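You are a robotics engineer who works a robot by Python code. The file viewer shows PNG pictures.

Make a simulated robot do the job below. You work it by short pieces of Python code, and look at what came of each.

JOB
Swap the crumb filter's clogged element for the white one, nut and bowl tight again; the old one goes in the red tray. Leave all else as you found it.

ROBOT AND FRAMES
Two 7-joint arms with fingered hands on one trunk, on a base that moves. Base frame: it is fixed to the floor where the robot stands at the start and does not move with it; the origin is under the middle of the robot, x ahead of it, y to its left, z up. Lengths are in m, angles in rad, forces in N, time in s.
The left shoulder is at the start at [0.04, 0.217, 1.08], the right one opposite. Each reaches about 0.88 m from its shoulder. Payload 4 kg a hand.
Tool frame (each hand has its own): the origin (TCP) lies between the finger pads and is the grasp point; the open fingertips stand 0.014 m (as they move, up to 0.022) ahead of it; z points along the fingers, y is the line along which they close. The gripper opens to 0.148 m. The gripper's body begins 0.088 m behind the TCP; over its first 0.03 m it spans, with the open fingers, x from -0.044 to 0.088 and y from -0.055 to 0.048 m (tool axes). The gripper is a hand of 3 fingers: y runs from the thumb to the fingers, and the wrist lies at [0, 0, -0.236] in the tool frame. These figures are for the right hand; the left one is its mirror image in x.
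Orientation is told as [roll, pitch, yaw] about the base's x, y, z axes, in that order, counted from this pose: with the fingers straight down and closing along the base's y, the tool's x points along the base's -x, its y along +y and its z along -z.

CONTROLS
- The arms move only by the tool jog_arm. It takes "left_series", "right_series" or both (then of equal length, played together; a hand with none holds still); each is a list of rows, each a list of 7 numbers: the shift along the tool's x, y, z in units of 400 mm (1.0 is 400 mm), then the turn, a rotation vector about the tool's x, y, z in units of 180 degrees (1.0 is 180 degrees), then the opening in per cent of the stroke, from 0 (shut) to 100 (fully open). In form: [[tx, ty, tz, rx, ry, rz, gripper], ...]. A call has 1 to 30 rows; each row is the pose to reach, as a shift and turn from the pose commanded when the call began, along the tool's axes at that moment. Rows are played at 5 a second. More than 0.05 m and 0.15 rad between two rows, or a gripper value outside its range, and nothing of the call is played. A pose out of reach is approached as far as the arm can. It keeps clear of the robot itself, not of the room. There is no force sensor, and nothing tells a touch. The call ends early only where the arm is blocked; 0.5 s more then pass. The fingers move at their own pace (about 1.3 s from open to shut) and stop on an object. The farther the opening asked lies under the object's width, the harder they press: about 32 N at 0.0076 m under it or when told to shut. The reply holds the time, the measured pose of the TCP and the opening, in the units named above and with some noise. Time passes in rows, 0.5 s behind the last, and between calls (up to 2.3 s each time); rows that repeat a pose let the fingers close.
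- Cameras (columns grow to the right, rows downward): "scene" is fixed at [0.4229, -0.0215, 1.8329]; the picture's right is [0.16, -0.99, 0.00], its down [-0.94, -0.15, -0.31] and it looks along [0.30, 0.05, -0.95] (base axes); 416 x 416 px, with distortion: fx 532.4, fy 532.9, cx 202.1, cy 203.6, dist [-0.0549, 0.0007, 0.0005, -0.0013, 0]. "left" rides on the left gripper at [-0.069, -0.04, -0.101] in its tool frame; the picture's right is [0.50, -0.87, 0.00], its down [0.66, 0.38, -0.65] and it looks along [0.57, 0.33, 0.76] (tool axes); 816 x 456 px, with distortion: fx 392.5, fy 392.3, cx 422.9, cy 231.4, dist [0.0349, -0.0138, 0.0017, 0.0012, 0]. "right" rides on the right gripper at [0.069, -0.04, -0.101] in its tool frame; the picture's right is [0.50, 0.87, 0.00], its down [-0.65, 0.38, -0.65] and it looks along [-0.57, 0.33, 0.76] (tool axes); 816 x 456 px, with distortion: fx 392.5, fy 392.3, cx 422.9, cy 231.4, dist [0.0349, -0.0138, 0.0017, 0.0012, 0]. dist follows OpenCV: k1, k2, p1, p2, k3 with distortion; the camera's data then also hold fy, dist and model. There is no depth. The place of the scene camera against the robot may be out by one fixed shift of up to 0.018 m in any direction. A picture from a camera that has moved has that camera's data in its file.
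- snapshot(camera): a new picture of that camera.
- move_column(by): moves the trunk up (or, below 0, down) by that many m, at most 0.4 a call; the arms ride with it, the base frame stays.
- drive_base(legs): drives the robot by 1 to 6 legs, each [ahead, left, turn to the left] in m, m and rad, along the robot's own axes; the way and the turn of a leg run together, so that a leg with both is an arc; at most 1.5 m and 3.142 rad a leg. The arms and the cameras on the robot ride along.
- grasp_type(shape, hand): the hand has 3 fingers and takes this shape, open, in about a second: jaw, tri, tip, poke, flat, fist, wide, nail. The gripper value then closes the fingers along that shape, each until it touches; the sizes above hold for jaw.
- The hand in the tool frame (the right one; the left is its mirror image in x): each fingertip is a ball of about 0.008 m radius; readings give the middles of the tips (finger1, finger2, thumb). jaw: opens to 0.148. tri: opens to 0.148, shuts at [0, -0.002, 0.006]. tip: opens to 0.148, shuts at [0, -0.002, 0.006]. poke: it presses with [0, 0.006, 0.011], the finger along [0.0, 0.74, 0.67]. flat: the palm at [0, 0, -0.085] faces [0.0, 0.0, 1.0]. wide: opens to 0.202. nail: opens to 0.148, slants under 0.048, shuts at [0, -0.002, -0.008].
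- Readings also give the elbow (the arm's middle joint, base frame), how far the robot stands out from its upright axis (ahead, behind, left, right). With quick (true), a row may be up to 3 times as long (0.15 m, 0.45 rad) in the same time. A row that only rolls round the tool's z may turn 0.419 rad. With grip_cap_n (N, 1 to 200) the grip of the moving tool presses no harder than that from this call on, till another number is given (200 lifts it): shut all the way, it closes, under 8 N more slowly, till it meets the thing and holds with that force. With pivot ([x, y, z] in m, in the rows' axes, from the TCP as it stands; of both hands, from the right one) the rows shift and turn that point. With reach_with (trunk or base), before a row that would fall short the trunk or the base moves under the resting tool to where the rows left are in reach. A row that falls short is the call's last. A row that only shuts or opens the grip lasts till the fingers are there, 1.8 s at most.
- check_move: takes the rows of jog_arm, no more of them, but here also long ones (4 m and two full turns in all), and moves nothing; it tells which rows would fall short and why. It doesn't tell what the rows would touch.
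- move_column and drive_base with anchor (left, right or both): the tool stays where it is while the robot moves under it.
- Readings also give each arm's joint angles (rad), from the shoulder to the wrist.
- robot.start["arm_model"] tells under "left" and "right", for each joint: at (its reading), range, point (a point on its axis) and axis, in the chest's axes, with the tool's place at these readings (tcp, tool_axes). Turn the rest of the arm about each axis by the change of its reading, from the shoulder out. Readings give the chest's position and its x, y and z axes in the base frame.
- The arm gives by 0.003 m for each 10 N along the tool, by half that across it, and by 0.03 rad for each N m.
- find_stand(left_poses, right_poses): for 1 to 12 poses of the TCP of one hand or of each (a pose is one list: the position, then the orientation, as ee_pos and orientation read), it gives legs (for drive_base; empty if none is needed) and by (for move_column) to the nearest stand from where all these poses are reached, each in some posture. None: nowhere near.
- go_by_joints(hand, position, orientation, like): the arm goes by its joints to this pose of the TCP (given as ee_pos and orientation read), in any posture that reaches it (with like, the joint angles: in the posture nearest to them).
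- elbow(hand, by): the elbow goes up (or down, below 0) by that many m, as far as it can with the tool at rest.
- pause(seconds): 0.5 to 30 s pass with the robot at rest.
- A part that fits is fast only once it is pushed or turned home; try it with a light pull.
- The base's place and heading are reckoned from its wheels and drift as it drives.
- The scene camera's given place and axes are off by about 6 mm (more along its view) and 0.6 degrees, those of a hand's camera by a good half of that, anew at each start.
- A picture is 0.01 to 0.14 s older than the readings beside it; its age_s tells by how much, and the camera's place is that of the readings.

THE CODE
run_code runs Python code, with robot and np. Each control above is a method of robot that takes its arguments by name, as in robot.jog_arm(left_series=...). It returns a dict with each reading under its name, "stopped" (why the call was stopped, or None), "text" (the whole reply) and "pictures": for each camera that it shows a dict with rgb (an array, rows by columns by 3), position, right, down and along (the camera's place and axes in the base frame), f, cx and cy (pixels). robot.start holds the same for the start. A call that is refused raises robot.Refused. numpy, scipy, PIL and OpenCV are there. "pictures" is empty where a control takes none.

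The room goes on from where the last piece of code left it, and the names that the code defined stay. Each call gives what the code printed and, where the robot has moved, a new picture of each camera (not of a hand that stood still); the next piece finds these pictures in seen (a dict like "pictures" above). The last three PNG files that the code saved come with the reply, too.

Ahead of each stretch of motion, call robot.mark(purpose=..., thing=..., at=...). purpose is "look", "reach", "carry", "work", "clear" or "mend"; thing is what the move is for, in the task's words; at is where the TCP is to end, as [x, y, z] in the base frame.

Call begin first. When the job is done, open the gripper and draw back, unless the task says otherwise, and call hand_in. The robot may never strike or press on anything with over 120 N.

Request:
begin()

```text
The code runs in /workdir/runs/start0.
time: 0.0
left_ee_pos: [0.3643, 0.2698, 1.1262]
left_orientation: [-0.001, -0.001, 0.0]
left_gripper_width: 0.1479
left_shape: jaw
left_fingertips: [[-0.0709, 0.0413, 0.0058], [0.0711, 0.0408, 0.0058], [0.0001, -0.0819, 0.0055]]
left_joint angles: [2.3, 0.902, -1.573, 1.894, -1.937, 2.525, -1.461]
left_elbow: [0.226, 0.4867, 1.2466]
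right_ee_pos: [0.381, -0.033, 1.1401]
right_orientation: [0.0, 0.002, -0.001]
right_gripper_width: 0.1479
right_shape: jaw
right_fingertips: [[0.0711, 0.0409, 0.0065], [-0.0705, 0.041, 0.0065], [-0.0002, -0.0813, 0.0066]]
right_joint angles: [2.161, 0.293, -1.375, 1.649, -1.831, 2.347, 2.199]
right_elbow: [0.3365, -0.294, 1.2848]
trunk travel left (down, up): [-0.25, 0.256]
robot x, y, heading: [-0.0029, 0.0014, 0.0]
stands out: [0.464, 0.276, 0.552, 0.357]
chest position: [0.0036, 0.0017, 1.0792]
chest axes: [[1.0, 0.0, -0.0039], [0.0, 1.0, -0.0011], [0.0039, 0.0011, 1.0]]
at 0 s; pictures: scene, right, left
```

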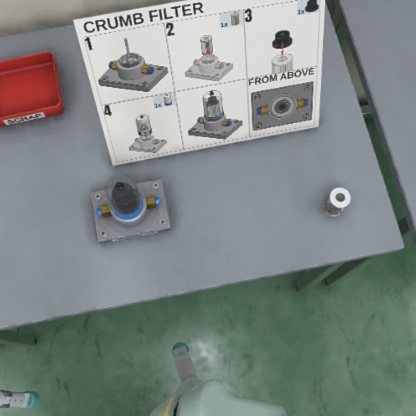

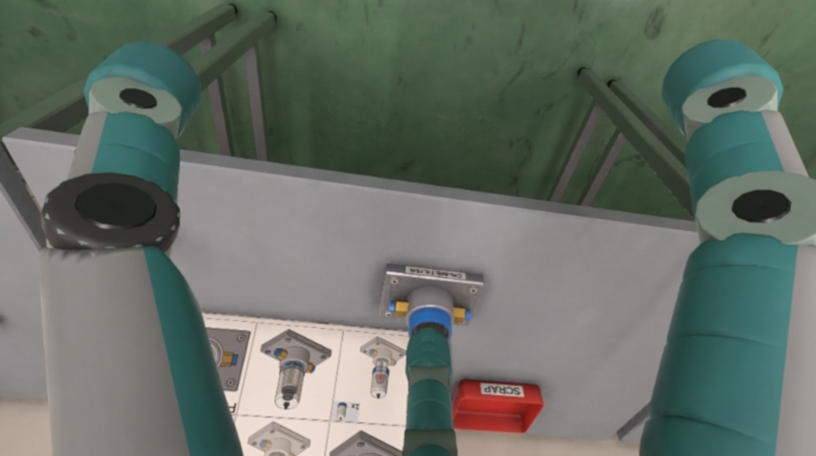

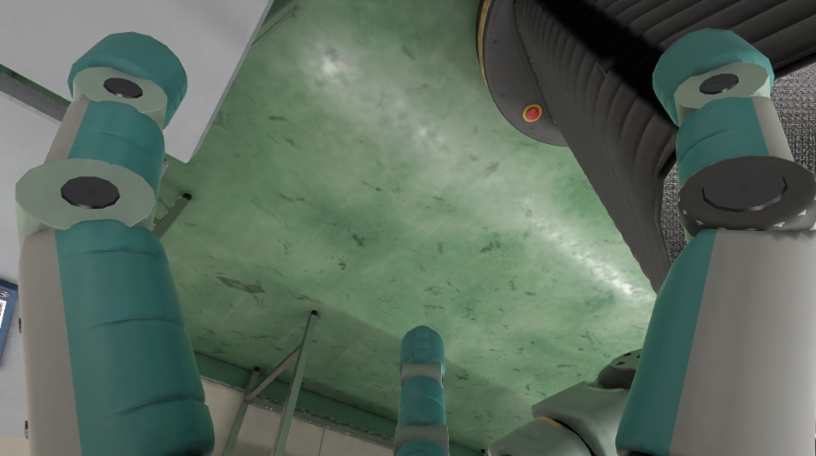

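```python
import numpy as np, cv2, json
from PIL import Image
S=robot.start
print(S.keys())
for k,v in S.items():
    if k not in('pictures','text'): print(k, v)
P=S['pictures']
for c in P:
    print(c,{k:v for k,v in P[c].items() if k!='rgb'})
im=Image.fromarray(P['scene']['rgb'])
im.resize((1248,1248),Image.LANCZOS).save('s.png')
im.crop((70,0,340,175)).resize((1620,1050),Image.LANCZOS).save('board.png')
im.crop((80,160,190,260)).resize((1100,1000),Image.BICUBIC).save('filt.png')
```

```text
dict_keys(['stopped', 'text', 'time', 'left_ee_pos', 'left_orientation', 'left_gripper_width', 'left_shape', 'left_fingertips', 'left_joint angles', 'left_elbow', 'right_ee_pos', 'right_orientation', 'right_gripper_width', 'right_shape', 'right_fingertips', 'right_joint angles', 'right_elbow', 'trunk travel left (down, up)', 'robot x, y, heading', 'stands out', 'chest position', 'chest axes', 'pictures', 'arm_model'])
stopped None
time 0.0
left_ee_pos [0.3643, 0.2698, 1.1262]
left_orientation [-0.001, -0.001, 0.0]
left_gripper_width 0.1479
left_shape jaw
left_fingertips [[-0.0709, 0.0413, 0.0058], [0.0711, 0.0408, 0.0058], [0.0001, -0.0819, 0.0055]]
left_joint angles [2.3, 0.902, -1.573, 1.894, -1.937, 2.525, -1.461]
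left_elbow [0.226, 0.4867, 1.2466]
right_ee_pos [0.381, -0.033, 1.1401]
right_orientation [0.0, 0.002, -0.001]
right_gripper_width 0.1479
right_shape jaw
right_fingertips [[0.0711, 0.0409, 0.0065], [-0.0705, 0.041, 0.0065], [-0.0002, -0.0813, 0.0066]]
right_joint angles [2.161, 0.293, -1.375, 1.649, -1.831, 2.347, 2.199]
right_elbow [0.3365, -0.294, 1.2848]
trunk travel left (down, up) [-0.25, 0.256]
robot x, y, heading [-0.0029, 0.0014, 0.0]
stands out [0.464, 0.276, 0.552, 0.357]
chest position [0.0036, 0.0017, 1.0792]
chest axes [[1.0, 0.0, -0.0039], [0.0, 1.0, -0.0011], [0.0039, 0.0011, 1.0]]
arm_model {'left': {'at': [2.30017, 0.90164, -1.57307, 1.89333, -1.93766, 2.52619, -1.45997], 'range': [[-1.15192, 2.96706], [-0.40143, 2.56563], [-2.56563, 2.56563], [0.03491, 2.51327], [-2.86234, 2.86234], [-2.86234, 2.86234], [-3.00197, 3.00197]], 'point': [[0.0358, 0.1452, 0.0011], [0.0358, 0.2154, 0.0012], [0.0863, 0.3012, 0.0468], [0.2217, 0.483, 0.1689], [0.2767, 0.425, 0.218], [0.3537, 0.2668, 0.2868], [0.3541, 0.2669, 0.2318]], 'axis': [[0.0, -1.0, -0.0011], [-0.6693, -0.0008, 0.743], [-0.4609, -0.7839, -0.416], [0.668, 0.0022, -0.7442], [-0.408, 0.8374, -0.3638], [0.0915, 0.86, 0.502], [-0.007, -0.0014, 1.0]], 'slides': [False, False, False, False, False, False, False], 'tcp': [0.3554, 0.2672, 0.0511], 'tool_axes': [[-1.0, -0.0008, -0.007], [-0.0008, 1.0, 0.0014], [0.007, 0.0014, -1.0]]}, 'right': {'at': [2.16054, 0.29304, -1.37532, 1.64934, -1.83033, 2.34834, 2.19981], 'range': [[-1.15192, 2.96706], [-0.40143, 2.56563], [-2.56563, 2.56563], [0.03491, 2.51327], [-2.86234, 2.86234], [-2.86234, 2.86234], [-3.00197, 3.00197]], 'point': [[0.0358, -0.1476, 0.0008], [0.0358, -0.2178, 0.0007], [0.1227, -0.2495, 0.0594], [0.3294, -0.2953, 0.2059], [0.3591, -0.2165, 0.2473], [0.3711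, -0.0354, 0.2998], [0.3715, -0.0354, 0.2448]], 'axis': [[0.0, -1.0, -0.0011], [0.5594, 0.0009, -0.8289], [0.7936, -0.2894, 0.5353], [-0.5953, -0.1869, 0.7815], [0.0635, 0.9586, 0.2776], [-0.5063, 0.7008, -0.5025], [0.0065, 0.0014, -1.0]], 'slides': [False, False, False, False, False, False, False], 'tcp': [0.3726, -0.0351, 0.0641], 'tool_axes': [[-1.0, -0.0001, -0.0065], [-0.0001, 1.0, 0.0014], [0.0065, 0.0014, -1.0]]}}
scene {'position': array([ 0.4229, -0.0215,  1.8329]), 'right': array([ 0.159 , -0.9873,  0.    ]), 'down': array([-0.939 , -0.1512, -0.3089]), 'along': array([ 0.305 ,  0.0491, -0.9511]), 'f': 532.4, 'cx': 202.1, 'cy': 203.6, 'fy': 532.9, 'dist': array([-0.0549,  0.0007,  0.0005, -0.0013,  0.    ]), 'model': 'radial', 'age_s': 0.031}
right {'position': array([ 0.3134, -0.0736,  1.2411]), 'right': array([-4.987e-01,  8.668e-01,  6.000e-04]), 'down': array([0.6571, 0.3776, 0.6523]), 'along': array([ 0.5653,  0.3257, -0.7579]), 'f': 392.5, 'cx': 422.9, 'cy': 231.4, 'fy': 392.3, 'dist': array([ 0.0349, -0.0138,  0.0017,  0.0012,  0.    ]), 'model': 'radial', 'age_s': 0.03}
left {'position': array([0.4326, 0.2302, 1.2273]), 'right': array([-4.999e-01, -8.661e-01,  3.000e-04]), 'down': array([-0.6549,  0.3782,  0.6543]), 'along': array([-0.5669,  0.3268, -0.7562]), 'f': 392.5, 'cx': 422.9, 'cy': 231.4, 'fy': 392.3, 'dist': array([ 0.0349, -0.0138,  0.0017,  0.0012,  0.    ]), 'model': 'radial', 'age_s': 0.02}
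at 0 s; pictures: s.png, board.png, filt.png
```

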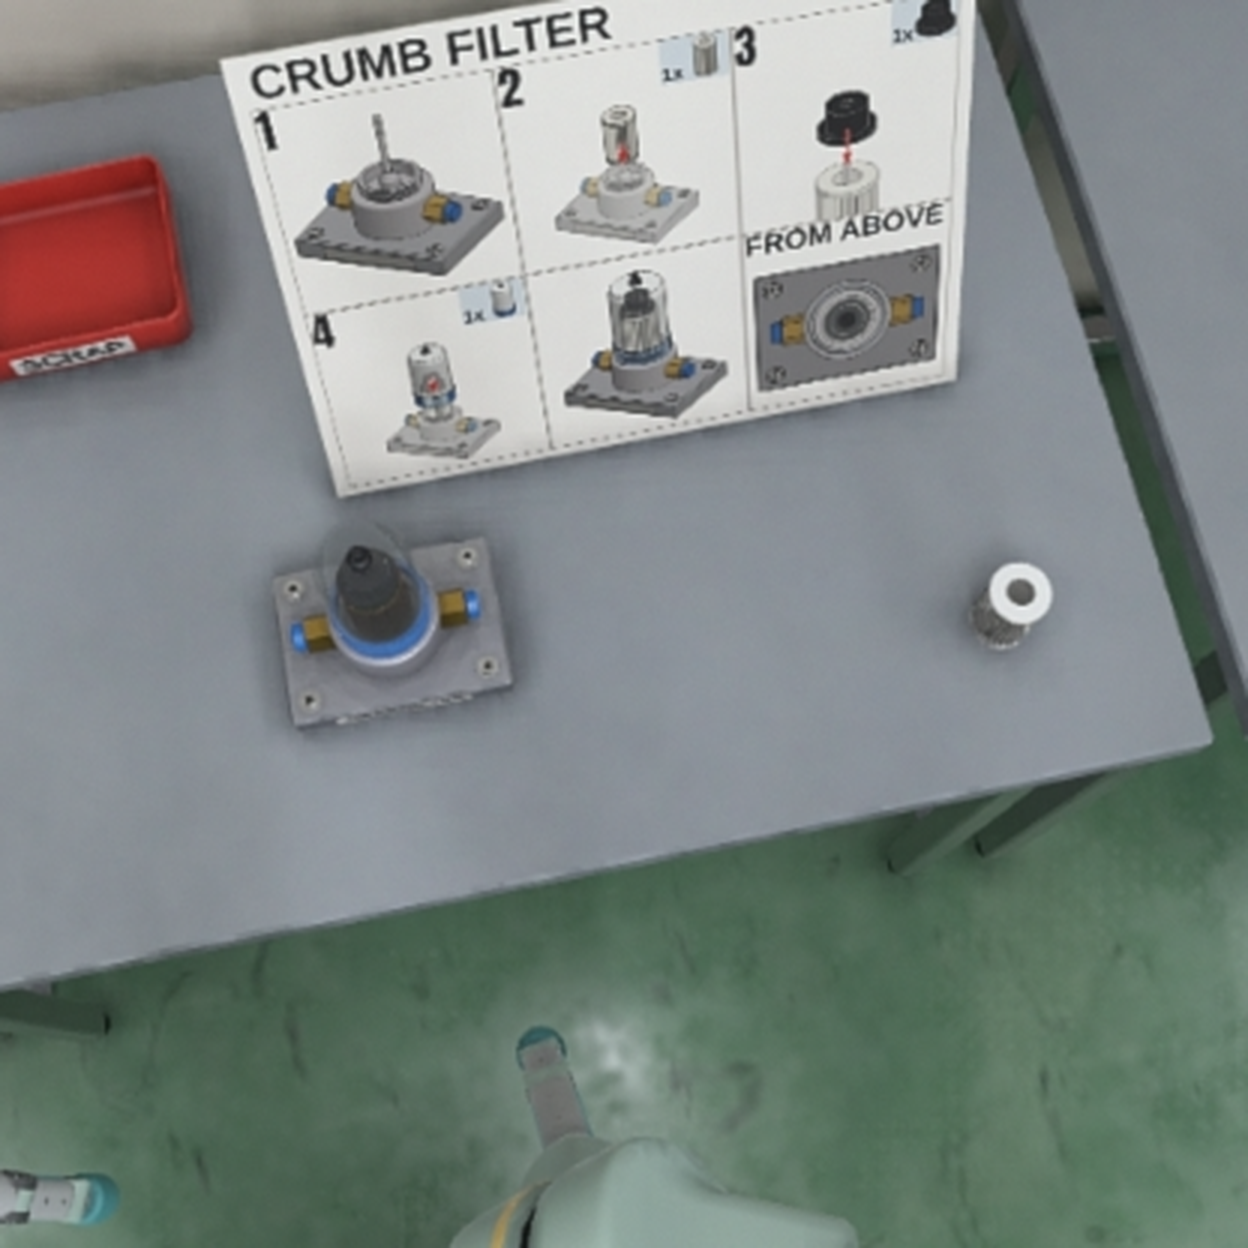

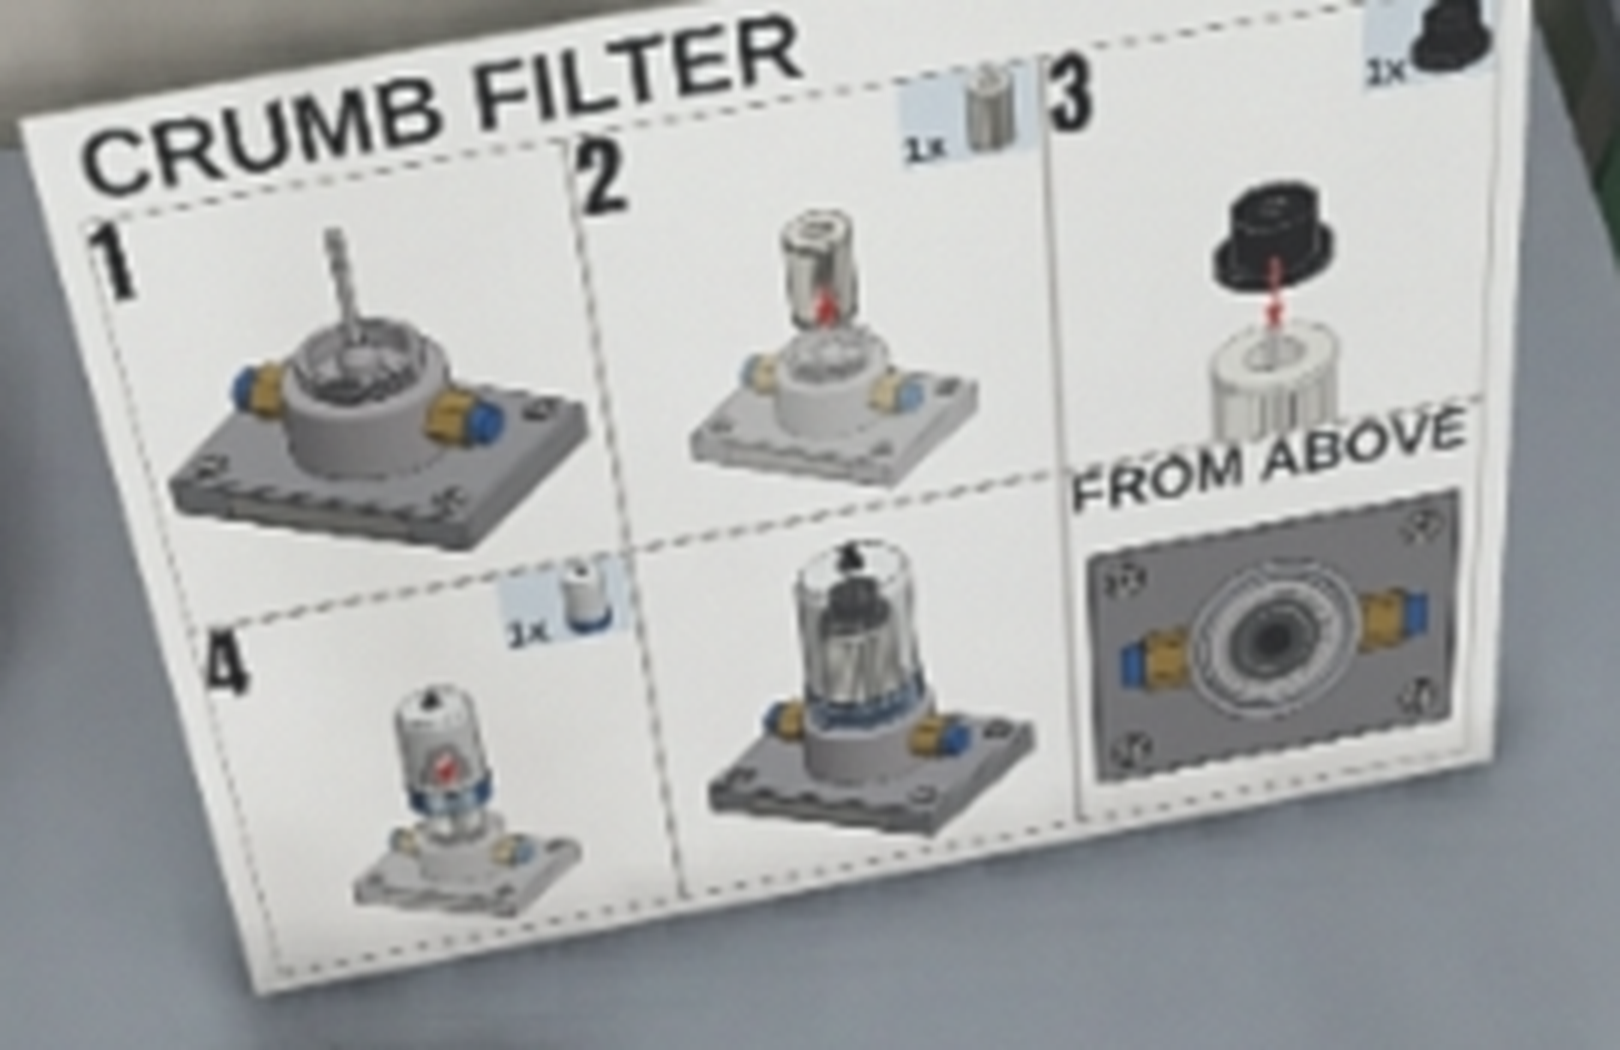

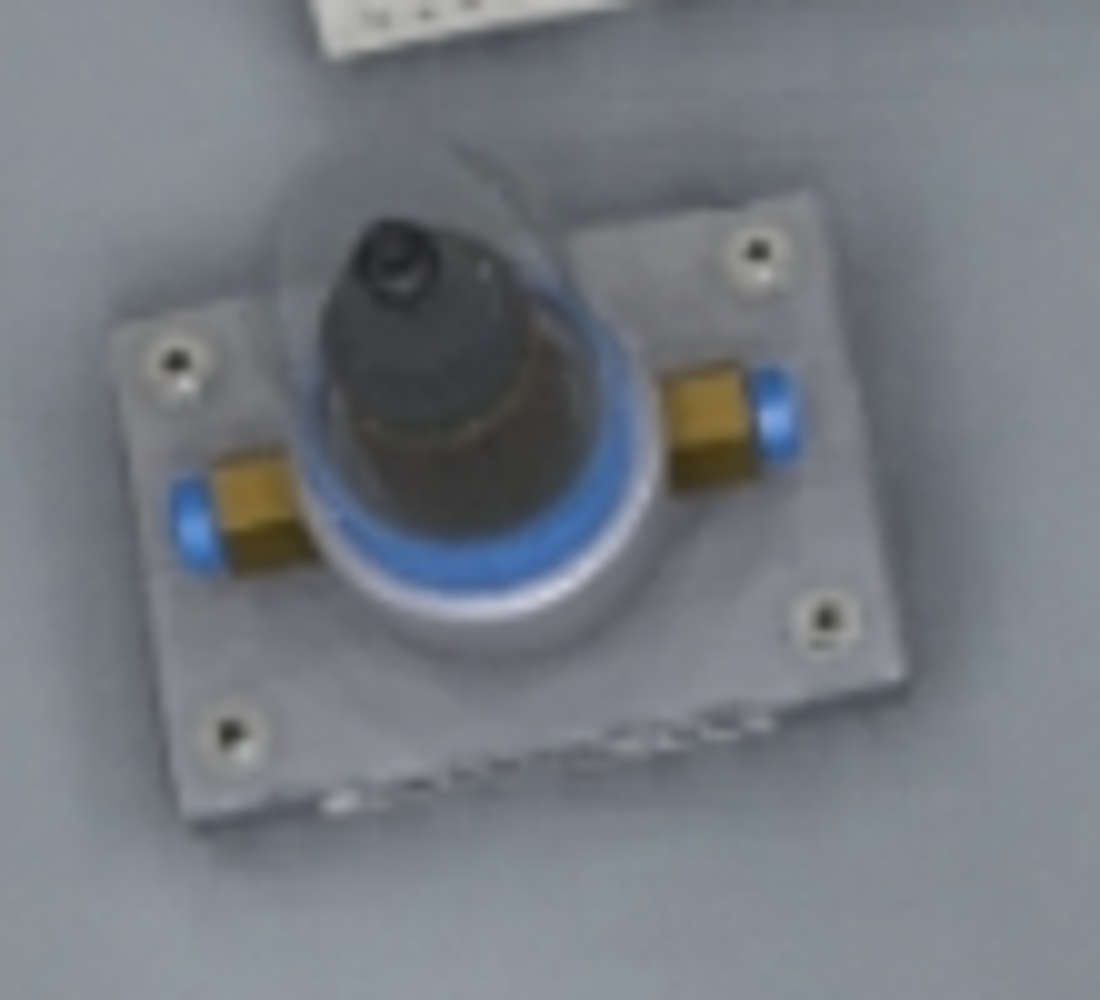

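```python
from scipy.spatial.transform import Rotation as Rot
def K(c): return np.array([[c['f'],0,c['cx']],[0,c.get('fy',c['f']),c['cy']],[0,0,1.]])
def Rc(c): return np.array([c['right'],c['down'],c['along']]).T
def ray(c,u,v):
    p=cv2.undistortPoints(np.array([[[u,v]]],float),K(c),np.array(c['dist'],float))[0,0]
    d=Rc(c)@np.array([p[0],p[1],1.]); return np.array(c['position'],float),d/np.linalg.norm(d)
def proj(c,X):
    X=np.atleast_2d(np.array(X,float)); Y=(X-c['position'])@Rc(c)
    p,_=cv2.projectPoints(Y,np.zeros(3),np.zeros(3),K(c),np.array(c['dist'],float)); return p[:,0]
def onz(c,u,v,z):
    o,d=ray(c,u,v); return o+d*(z-o[2])/d[2]
def tri(*obs):
    A=np.zeros((3,3));b=np.zeros(3);L=[]
    for c,u,v in obs:
        o,d=ray(c,u,v);M=np.eye(3)-np.outer(d,d);A+=M;b+=M@o;L.append((o,M))
    X=np.linalg.solve(A,b); return X,[round(float(np.linalg.norm(M@(X-o))),4) for o,M in L]
def crop(c,box,s,name,grid=10,pts=None,gain=1.0):
    rgb=c['rgb'] if isinstance(c,dict) else c
    x0,y0,x1,y1=box
    a=rgb[y0:y1,x0:x1]
    a=cv2.resize(a,None,fx=s,fy=s,interpolation=cv2.INTER_CUBIC)
    a=np.clip(a.astype(float)*gain,0,255).astype(np.uint8).copy()
    if grid:
        for x in range((x0//grid+1)*grid,x1,grid):
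            X=int((x-x0+.5)*s); cv2.line(a,(X,0),(X,8),(255,255,0),1); cv2.putText(a,str(x),(X-12,20),0,.38,(255,255,0),1)
        for y in range((y0//grid+1)*grid,y1,grid):
            Y=int((y-y0+.5)*s); cv2.line(a,(0,Y),(8,Y),(255,255,0),1); cv2.putText(a,str(y),(10,Y+4),0,.38,(255,255,0),1)
    if pts is not None:
        for p in pts:
            cv2.circle(a,(int(round((p[0]-x0+.5)*s)),int(round((p[1]-y0+.5)*s))),1,(255,0,0),-1)
    Image.fromarray(a).save(name)
P0=P
crop(P['right'],(370,250,500,360),9,'r.png')
crop(P['scene'],(80,160,190,260),10,'s.png')
crop(P['right'],(180,290,560,456),4,'r2.png',grid=20)
```

```text
at 0 s; pictures: r.png, s.png, r2.png
```

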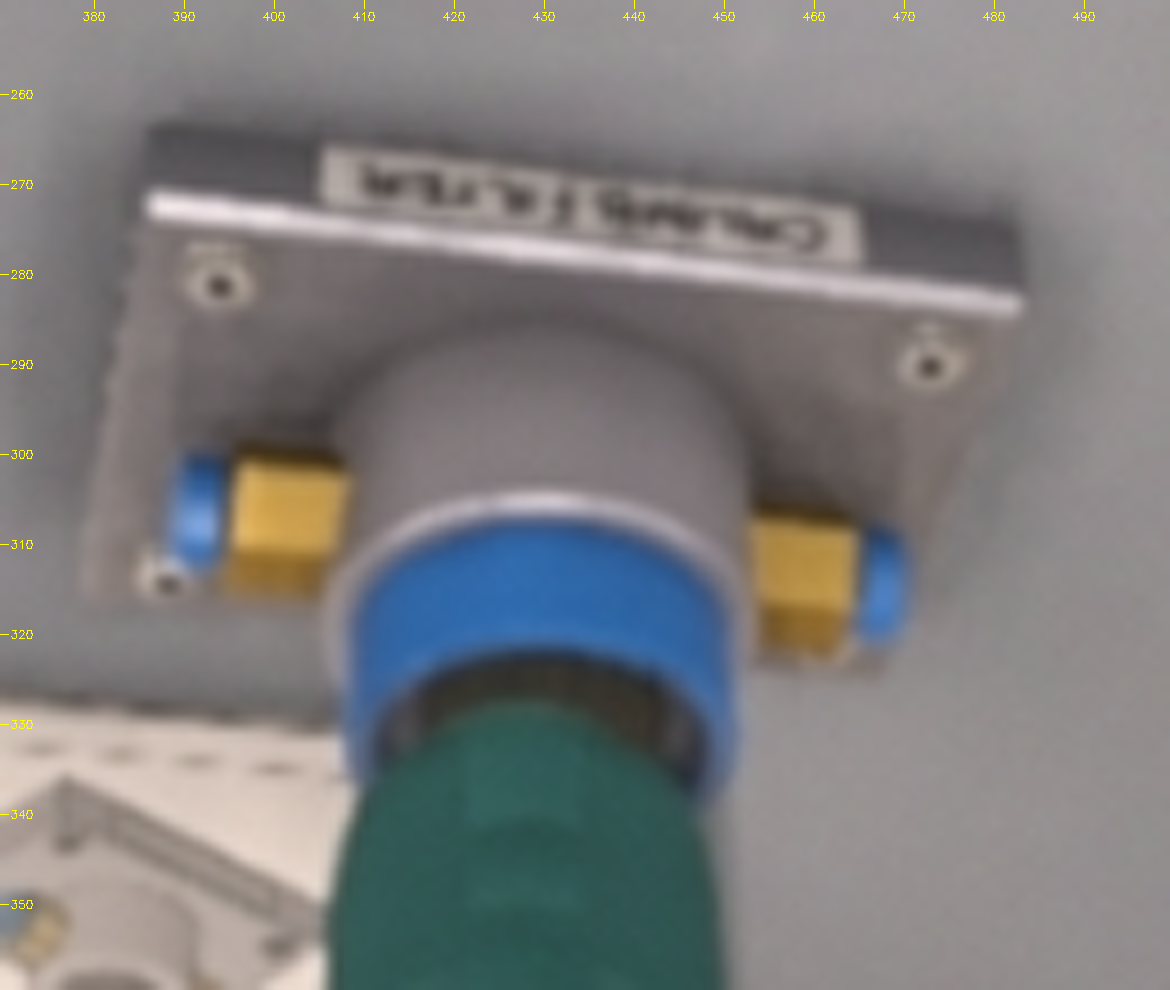

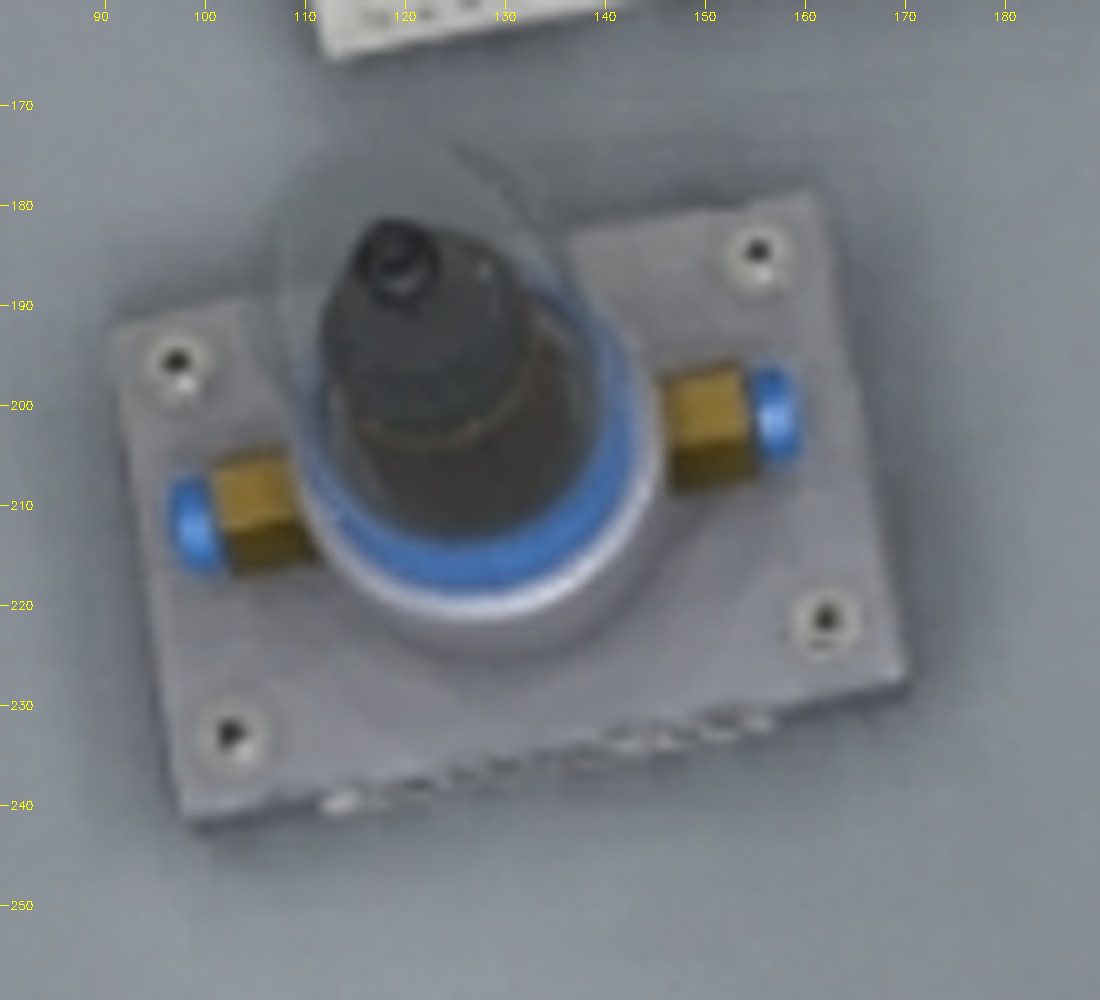

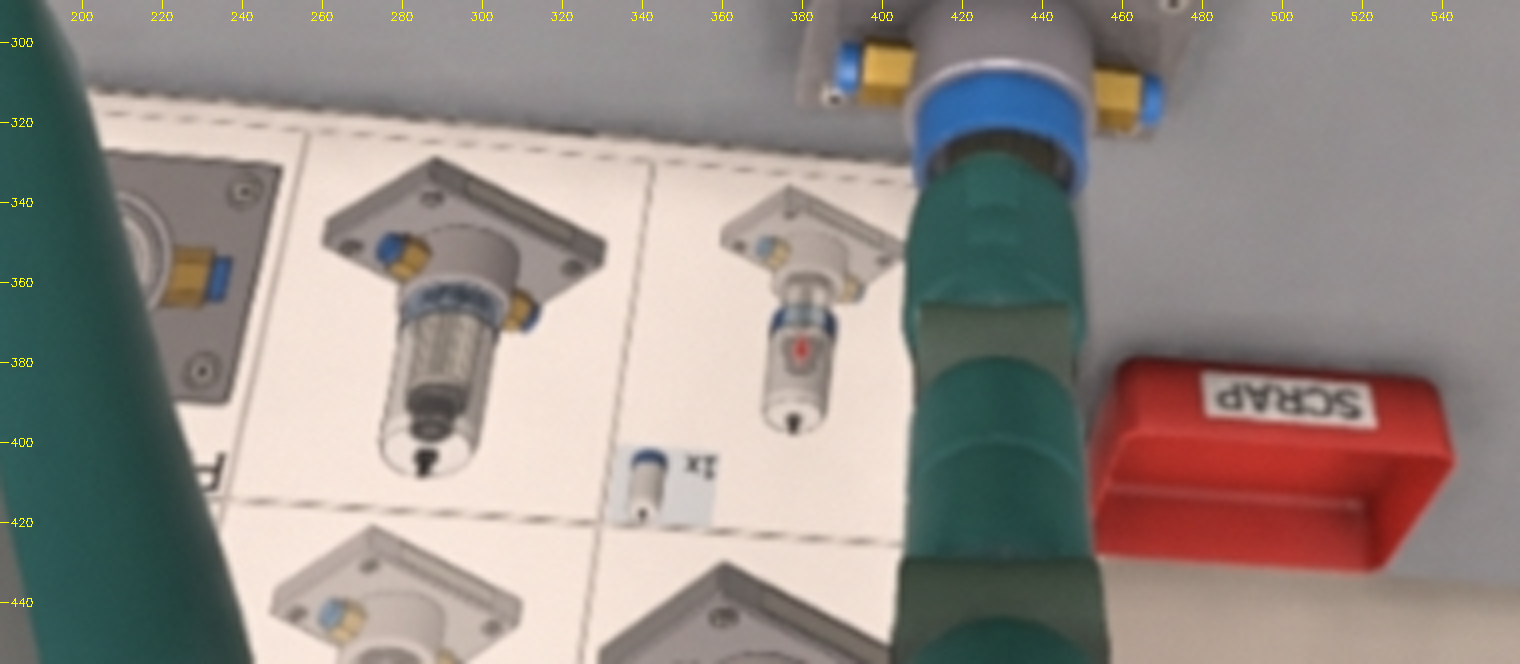

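```python
s,r=P0['scene'],P0['right']
A=tri((r,394.0,281.2),(s,162.0,221.3));B=tri((r,473.0,290.2),(s,102.6,232.9));C=tri((r,388.3,314.2),(s,155.2,184.6))
print(A,B,C,sep='\n')
print('blue R',tri((r,391,306.5),(s,157,201)),'blue L',tri((r,467.5,314.5),(s,99,212)))
print('plate corner top near R',tri((r,386,272.5),(s,169.8,226.5)),'near L',tri((r,483,283.3),(s,98,241)))
print('table corner',tri((r,4,137),(s,403,247)))
print('board low left', onz(s,113,165,.78), onz(s,318,127,.78))
crop(s,(310,175,365,230),16,'s.png',grid=5)
crop(s,(0,35,90,140),10,'s2.png')
```

```text
(array([0.68423769, 0.09537724, 0.87520957]), [0.0012, 0.0012])
(array([0.64486805, 0.20036611, 0.8754354 ]), [0.0015, 0.0015])
(array([0.75408713, 0.12160023, 0.87479967]), [0.0012, 0.0012])
blue R (array([0.71751886, 0.10933182, 0.8904583 ]), [0.0018, 0.0018]) blue L (array([0.67937429, 0.21245243, 0.89002495]), [0.0012, 0.0012])
plate corner top near R (array([0.67752768, 0.07950245, 0.87178249]), [0.0012, 0.0012]) near L (array([0.62898161, 0.20644814, 0.87208745]), [0.0013, 0.0013])
table corner (array([ 0.71395251, -0.36355588,  0.84822703]), [0.0004, 0.0004])
board low left [0.81573256 0.23416128 0.78      ] [ 0.97508137 -0.18997589  0.78      ]
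at 0 s; pictures: s.png, s2.png
```

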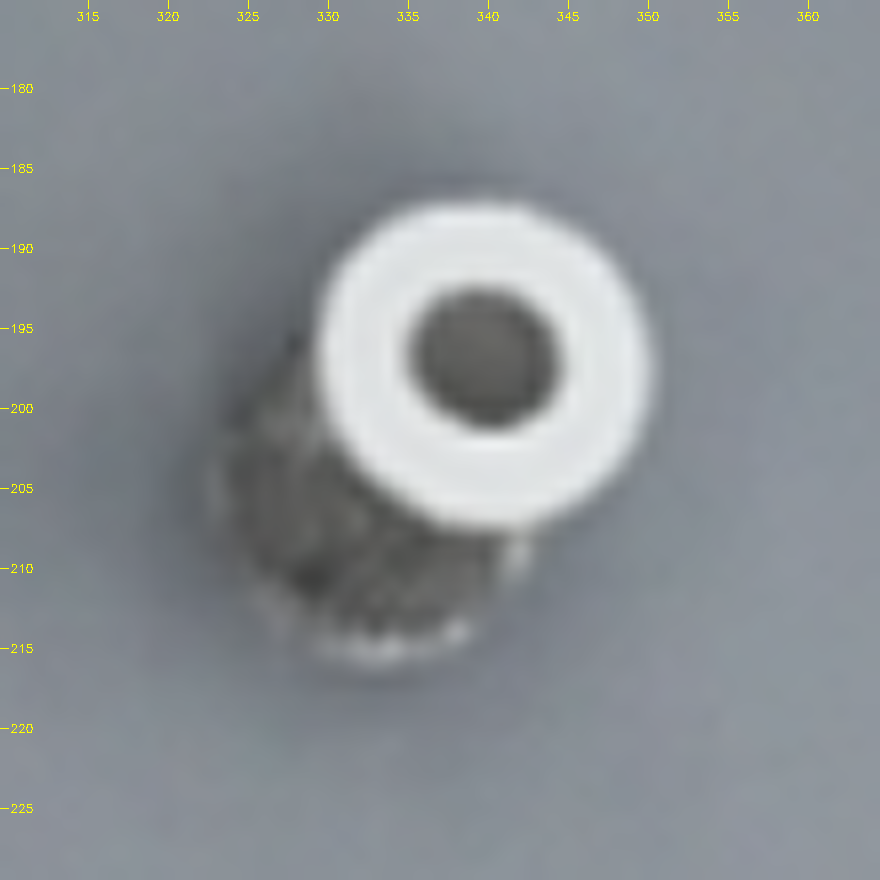

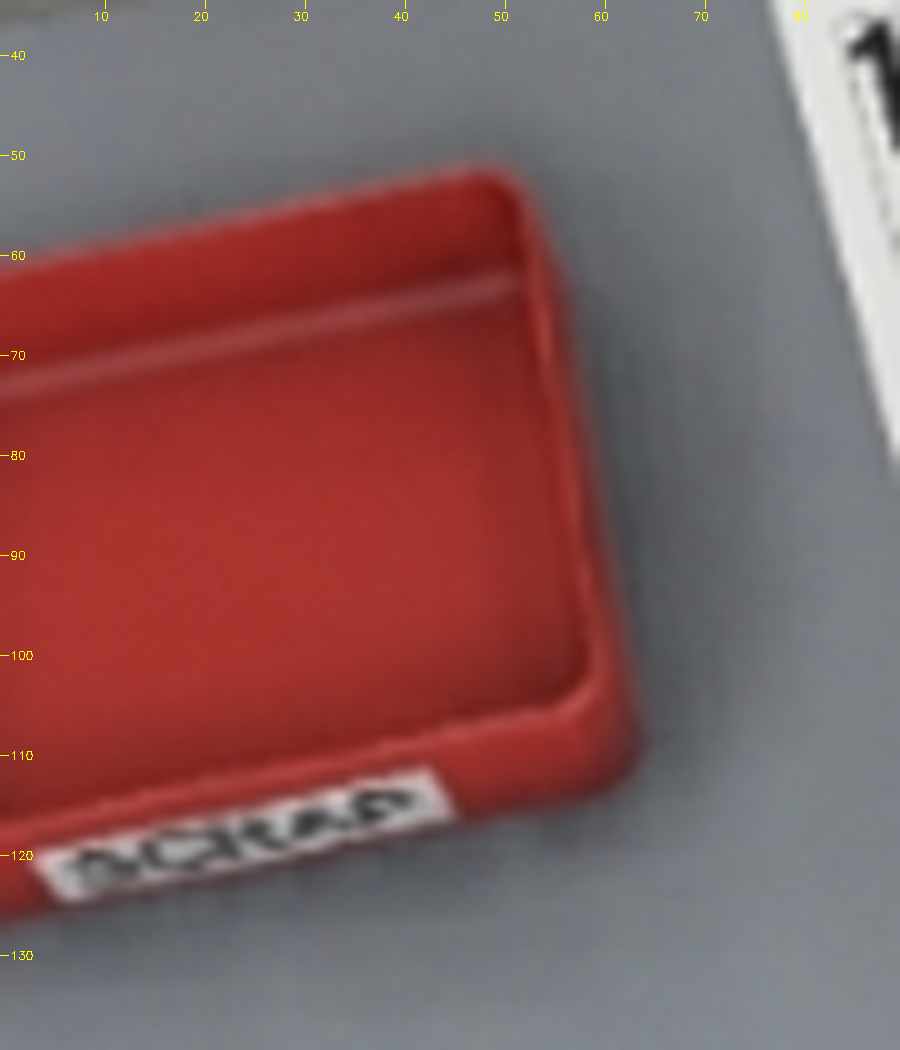

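```python
ax=(B[0]+C[0])/2; print(ax)
for z in np.arange(.85,1.06,.01):
    print(round(z,3),proj(s,[ax[0],ax[1],z]).round(1),proj(r,[ax[0],ax[1],z]).round(1))
print('plate bottom', [onz(r,386,263.5,z).round(4) for z in (.85,.855,.86)])
for z in (.855,):
    print('elem bottom',onz(s,333,206,z))
for z in (.90,.91,.92,.93): print('elem top',onz(s,339.8,197.2,z), np.linalg.norm(onz(s,329.3,197.2,z)-onz(s,350.4,197.2,z)))
print('label', tri((r,480.5,382.5),(s,45,116)), tri((r,523.5,385.5),(s,6,125)), tri((r,480.5,393),(s,43,111.5)), tri((r,524,396.5),(s,3,120)))
for p in [(461,398),(543,405),(524,432),(453,427)]: print('tray',onz(r,*p,.895))
for p in [(59,105),(51,51)]: print('tray s',onz(s,*p,.895))
print('board low', onz(s,113,165,.855), onz(s,318,127,.855))
for z in (.855,.9,.95,1.0,1.05,1.1): print('board top',onz(s,74,20,z))
print('table edge', onz(s,0,329,.855), onz(s,403,247,.855))
```

```text
[0.69947759 0.16098317 0.87511754]
0.85 [[131.6 212.1]] [[429.9 289.3]]
0.86 [[131.  210.5]] [[430.  294.5]]
0.87 [[130.3 209. ]] [[430.1 299.8]]
0.88 [[129.6 207.4]] [[430.2 305.2]]
0.89 [[128.9 205.7]] [[430.3 310.8]]
0.9 [[128.2 204.1]] [[430.5 316.6]]
0.91 [[127.5 202.4]] [[430.6 322.5]]
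0.92 [[126.7 200.7]] [[430.7 328.6]]
0.93 [[126.  198.9]] [[430.8 334.8]]
0.94 [[125.2 197.1]] [[430.9 341.3]]
0.95 [[124.4 195.3]] [[431.1 347.9]]
0.96 [[123.6 193.4]] [[431.2 354.8]]
0.97 [[122.8 191.5]] [[431.3 361.9]]
0.98 [[122.  189.6]] [[431.5 369.2]]
0.99 [[121.1 187.6]] [[431.6 376.7]]
1.0 [[120.3 185.6]] [[431.8 384.5]]
1.01 [[119.4 183.5]] [[431.9 392.5]]
1.02 [[118.5 181.4]] [[432.1 400.9]]
1.03 [[117.6 179.2]] [[432.3 409.5]]
1.04 [[116.6 177. ]] [[432.5 418.4]]
1.05 [[115.7 174.7]] [[432.6 427.7]]
1.06 [[114.7 172.4]] [[432.8 437.2]]
plate bottom [array([0.683 , 0.0791, 0.85  ]), array([0.6783, 0.0771, 0.855 ]), array([0.6735, 0.0752, 0.86  ])]
elem bottom [ 0.77201741 -0.22208639  0.855     ]
elem top [ 0.77511786 -0.22400266  0.9       ] 0.03955131360751195
elem top [ 0.77134235 -0.22183198  0.91      ] 0.039127352694150255
elem top [ 0.76756683 -0.2196613   0.92      ] 0.03870339178078856
elem top [ 0.76379132 -0.21749062  0.93      ] 0.038279430867426884
label (array([0.87020278, 0.37419242, 0.86000157]), [0.0012, 0.0012]) (array([0.83702709, 0.44872672, 0.86101679]), [0.0, 0.0]) (array([0.86990806, 0.37165178, 0.88122748]), [0.0017, 0.0017]) (array([0.83835875, 0.44680422, 0.88225488]), [0.001, 0.001])
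tray [0.88224101 0.33329787 0.895     ]
tray [0.8274801  0.47785404 0.895     ]
tray [0.93546616 0.52128742 0.895     ]
tray [0.98952112 0.38487125 0.895     ]
tray s [0.88132765 0.33944265 0.895     ]
tray s [1.00055731 0.38681536 0.895     ]
board low [0.78775037 0.21595006 0.855     ] [ 0.93574848 -0.17797504  0.855     ]
board top [1.11044957 0.37415673 0.855     ]
board top [1.07881062 0.35594981 0.9       ]
board top [1.04365623 0.33571989 0.95      ]
board top [1.00850184 0.31548997 1.        ]
board top [0.97334745 0.29526005 1.05      ]
board top [0.93819306 0.27503014 1.1       ]
table edge [0.44295361 0.35214373 0.855     ] [ 0.71179826 -0.36153996  0.855     ]
at 0 s; pictures: none, as the robot has not moved
```

```python
AM=S['arm_model']
R0=np.diag([-1.,1,-1])
def Rtool(o): return Rot.from_euler('xyz',o).as_matrix()@R0
def ori(R): return Rot.from_matrix(R@R0.T).as_euler('xyz')
def fk(h,q):
    m=AM[h]; R=np.eye(3); t=np.zeros(3); pts=[]
    for i in range(7):
        a=np.array(m['axis'][i]);a/=np.linalg.norm(a);p=np.array(m['point'][i])
        pts.append(R@p+t)
        Ri=Rot.from_rotvec(a*(q[i]-m['at'][i])).as_matrix()
        t=t+R@(p-Ri@p); R=R@Ri
    return R@np.array(m['tcp'])+t, R@np.array(m['tool_axes']).T, pts
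from scipy.optimize import least_squares
def ik(h,p,R,q0):
    rg=np.array(AM[h]['range'])
    def f(q):
        a,b,_=fk(h,q); return np.r_[(a-p)*10,Rot.from_matrix(b@R.T).as_rotvec()*2,(q-q0)[:6]*0.01]
    o=least_squares(f,np.clip(q0,rg[:,0]+1e-3,rg[:,1]-1e-3),bounds=(rg[:,0],rg[:,1])); return o.x,np.linalg.norm(o.fun[:3])/10,np.linalg.norm(o.fun[3:6])/2
U=np.array([0.937,0.350,0]);V=np.array([-0.350,0.937,0]);TH=np.arctan2(.35,.937)
def uv(p): return np.array([np.dot(p[:2],U[:2]),np.dot(p[:2],V[:2])])
l=P0['left']
for p in [(478,40),(485,80),(500,110),(530,138)]:
    print([onz(l,*p,z).round(3) for z in (.1,.2,.3)])
crop(l,(440,0,816,300),3,'l.png',grid=20,gain=1.6)
print(robot.find_stand(left_poses=[[.6995,.161,.97,0,0,0],[.90,.42,.92,0,0,0]],right_poses=[[.6995,.161,.97,0,0,0],[.771,-.222,.9,0,0,0]]))
for zc in (1.08,1.2):
  for h,p in [('right',[.44,0.0,.97]),('right',[.44,0,1.12]),('right',[.375,-.38,.9]),('left',[.44,0,.97]),('left',[.44,0,.92]),('left',[.40,.2,.87]),('left',[.70,.18,.93])]:
    q,e1,e2=ik(h,np.array(p)-[0,0,zc],R0,np.array(AM[h]['at'])); print(zc,h,p,q.round(2),round(e1,4),round(e2,3),(fk(h,q)[2][3]+[0,0,zc]).round(2))
```

```text
[array([0.098, 0.254, 0.1  ]), array([0.128, 0.252, 0.2  ]), array([0.157, 0.25 , 0.3  ])]
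[array([-0.008,  0.281,  0.1  ]), array([0.031, 0.276, 0.2  ]), array([0.07 , 0.272, 0.3  ])]
[array([-0.112,  0.278,  0.1  ]), array([-0.063,  0.274,  0.2  ]), array([-0.015,  0.27 ,  0.3  ])]
[array([-0.244,  0.232,  0.1  ]), array([-0.184,  0.232,  0.2  ]), array([-0.124,  0.232,  0.3  ])]
{'stopped': None, 'text': 'legs: [[0.3, 0.15, 0.0], [0.0, 0.0, -0.262]]\nby: 0.0', 'legs': [[0.3, 0.15, 0.0], [0.0, 0.0, -0.262]], 'by': 0.0, 'pictures': {}}
1.08 right [0.44, 0.0, 0.97] [ 1.81  0.23 -1.49  1.69 -2.01  2.06  2.36] 0.0 0.0 [ 0.39 -0.27  1.17]
1.08 right [0.44, 0, 1.12] [ 2.11  0.17 -1.48  1.39 -1.91  2.31  2.04] 0.0 0.0 [ 0.35 -0.25  1.27]
1.08 right [0.375, -0.38, 0.9] [ 1.8   1.29 -1.66  2.1  -2.13  2.04  1.7 ] 0.0 0.0 [ 0.16 -0.56  1.11]
1.08 left [0.44, 0, 0.97] [ 1.8   0.24 -1.48  1.7  -2.02  2.07 -0.79] 0.0 0.0 [0.39 0.27 1.17]
1.08 left [0.44, 0, 0.92] [ 1.71  0.24 -1.52  1.75 -2.08  2.   -0.72] 0.0 0.0 [0.39 0.27 1.13]
1.08 left [0.4, 0.2, 0.87] [ 1.66  0.82 -1.6   2.16 -2.11  1.9  -0.85] 0.0 0.0 [0.31 0.46 1.1 ]
1.08 left [0.7, 0.18, 0.93] [ 1.71  0.03 -1.73  0.19 -2.05  1.98 -2.06] 0.0103 0.061 [0.4  0.2  1.13]
1.2 right [0.44, 0.0, 0.97] [ 1.59  0.24 -1.59  1.77 -2.15  1.89  2.49] 0.0 0.0 [ 0.4  -0.28  1.21]
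1.2 right [0.44, 0, 1.12] [ 1.87  0.22 -1.48  1.65 -1.98  2.1   2.31] 0.0 0.0 [ 0.38 -0.27  1.31]
1.2 right [0.375, -0.38, 0.9] [ 1.53  1.28 -1.76  2.09 -2.19  1.66  1.89] 0.0 0.0 [ 0.17 -0.56  1.19]
1.2 left [0.44, 0, 0.97] [ 1.58  0.25 -1.57  1.77 -2.17  1.9  -0.66] 0.0 0.0 [0.4  0.28 1.21]
1.2 left [0.44, 0, 0.92] [ 1.49  0.25 -1.62  1.76 -2.23  1.84 -0.63] 0.0 0.0 [0.4  0.28 1.17]
1.2 left [0.4, 0.2, 0.87] [ 1.42  0.81 -1.71  2.11 -2.3   1.69 -0.75] 0.0 0.0 [0.31 0.46 1.16]
1.2 left [0.7, 0.18, 0.93] [ 1.52  0.03 -1.7   0.19 -2.    1.75 -1.95] 0.0085 0.05 [0.4  0.2  1.18]
at 0 s; pictures: scene, l.png
```

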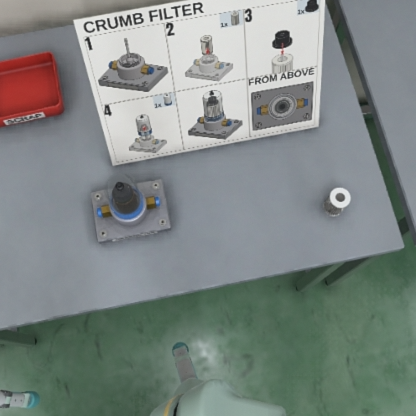

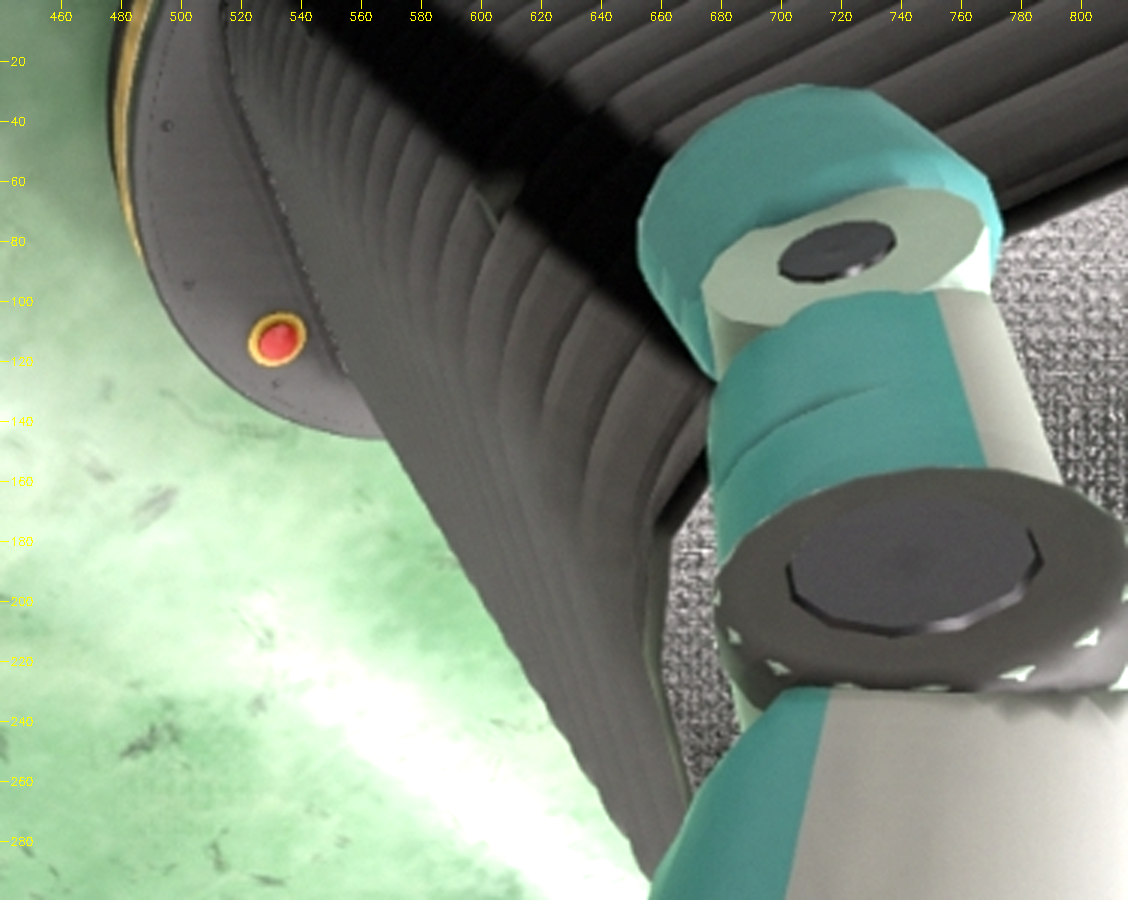

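```python
robot.mark(purpose="reach",thing="filter bowl",at=[0.674,0.036,1.14])
o=robot.drive_base(legs=[[0.293,0.069,0.0]])
print(o['text'])
for i in range(3):
    o2=robot.snapshot(camera='right'); print(o2.keys()); print(o2['text'][:330])
```

```text
time: 2.8
left_ee_pos: [0.6565, 0.3404, 1.1261]
left_orientation: [-0.003, 0.005, 0.008]
left_gripper_width: 0.1479
left_shape: jaw
left_fingertips: [[-0.0709, 0.0413, 0.0058], [0.0711, 0.0408, 0.0058], [0.0001, -0.0819, 0.0055]]
left_joint angles: [2.299, 0.901, -1.574, 1.89, -1.937, 2.525, -1.461]
left_elbow: [0.5168, 0.5545, 1.2473]
right_ee_pos: [0.6757, 0.0392, 1.1385]
right_orientation: [-0.001, 0.004, 0.004]
right_gripper_width: 0.1479
right_shape: jaw
right_fingertips: [[0.0711, 0.0409, 0.0065], [-0.0705, 0.041, 0.0065], [-0.0002, -0.0813, 0.0066]]
right_joint angles: [2.161, 0.291, -1.377, 1.648, -1.831, 2.349, 2.197]
right_elbow: [0.6292, -0.2189, 1.2829]
trunk travel left (down, up): [-0.25, 0.256]
robot x, y, heading: [0.2923, 0.0689, 0.006]
stands out: [0.466, 0.276, 0.552, 0.357]
chest position: [0.2966, 0.0696, 1.0798]
chest axes: [[1.0, 0.0051, -0.0049], [-0.0051, 1.0, -0.0013], [0.0049, 0.0013, 1.0]]
dict_keys(['stopped', 'text', 'taken', 'pictures'])
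taken
dict_keys(['stopped', 'text', 'taken', 'pictures'])
taken
dict_keys(['stopped', 'text', 'taken', 'pictures'])
taken
at 3 s; pictures: scene, right, left
```

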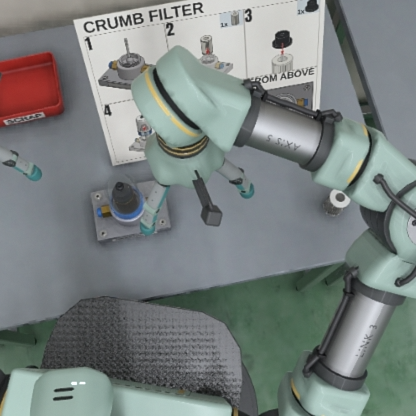

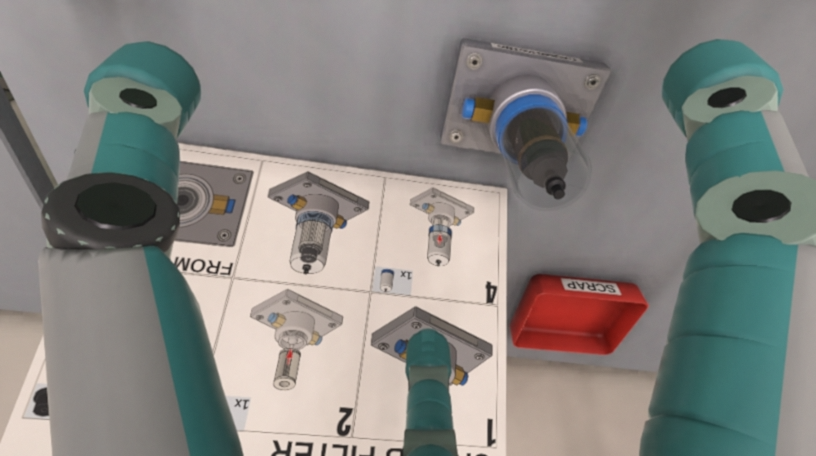

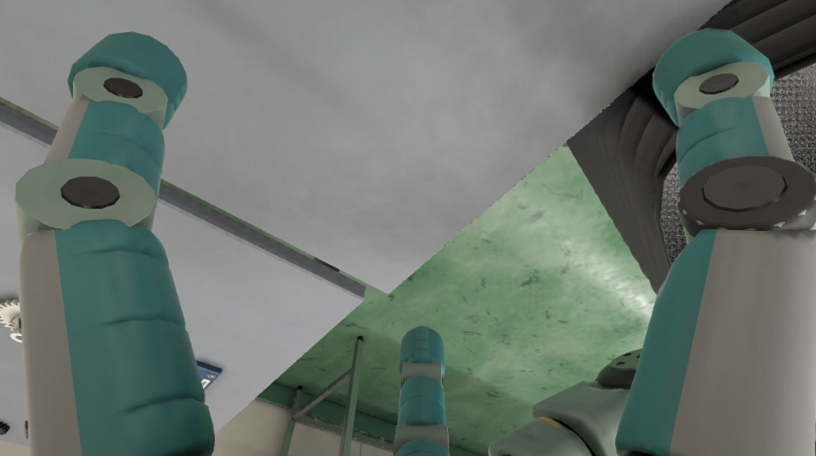

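```python
print(o['stopped'])
last=o
def avg(cam,n=6):
    ps=[robot.snapshot(camera=cam)['pictures'][cam] for i in range(n)]
    c=dict(ps[-1]); c['rgb']=np.mean([p['rgb'].astype(float) for p in ps],0).round().astype(np.uint8)
    for k in('position','right','down','along'): c[k]=np.mean([p[k] for p in ps],0)
    c['sd']=np.std([p['position'] for p in ps],0)
    return c
r1=avg('right'); print({k:v for k,v in r1.items() if k!='rgb'})
crop(r1,(435,30,620,220),6,'r.png',gain=1.3)
crop(r1,(490,80,600,215),9,'r2.png',gain=1.6)
crop(r1,(170,150,520,410),4,'r3.png',grid=20)
```

```text
None
{'position': array([ 6.0700e-01, -1.1000e-03,  1.2399e+00]), 'right': array([-5.043e-01,  8.635e-01, -2.000e-04]), 'down': array([0.6566, 0.3836, 0.6493]), 'along': array([ 0.5608,  0.3274, -0.7604]), 'f': 392.5, 'cx': 422.9, 'cy': 231.4, 'fy': 392.3, 'dist': array([ 0.0349, -0.0138,  0.0017,  0.0012,  0.    ]), 'model': 'radial', 'age_s': 0.026, 'sd': array([1.11022302e-16, 0.00000000e+00, 2.22044605e-16])}
at 3 s; pictures: r.png, r2.png, r3.png
```

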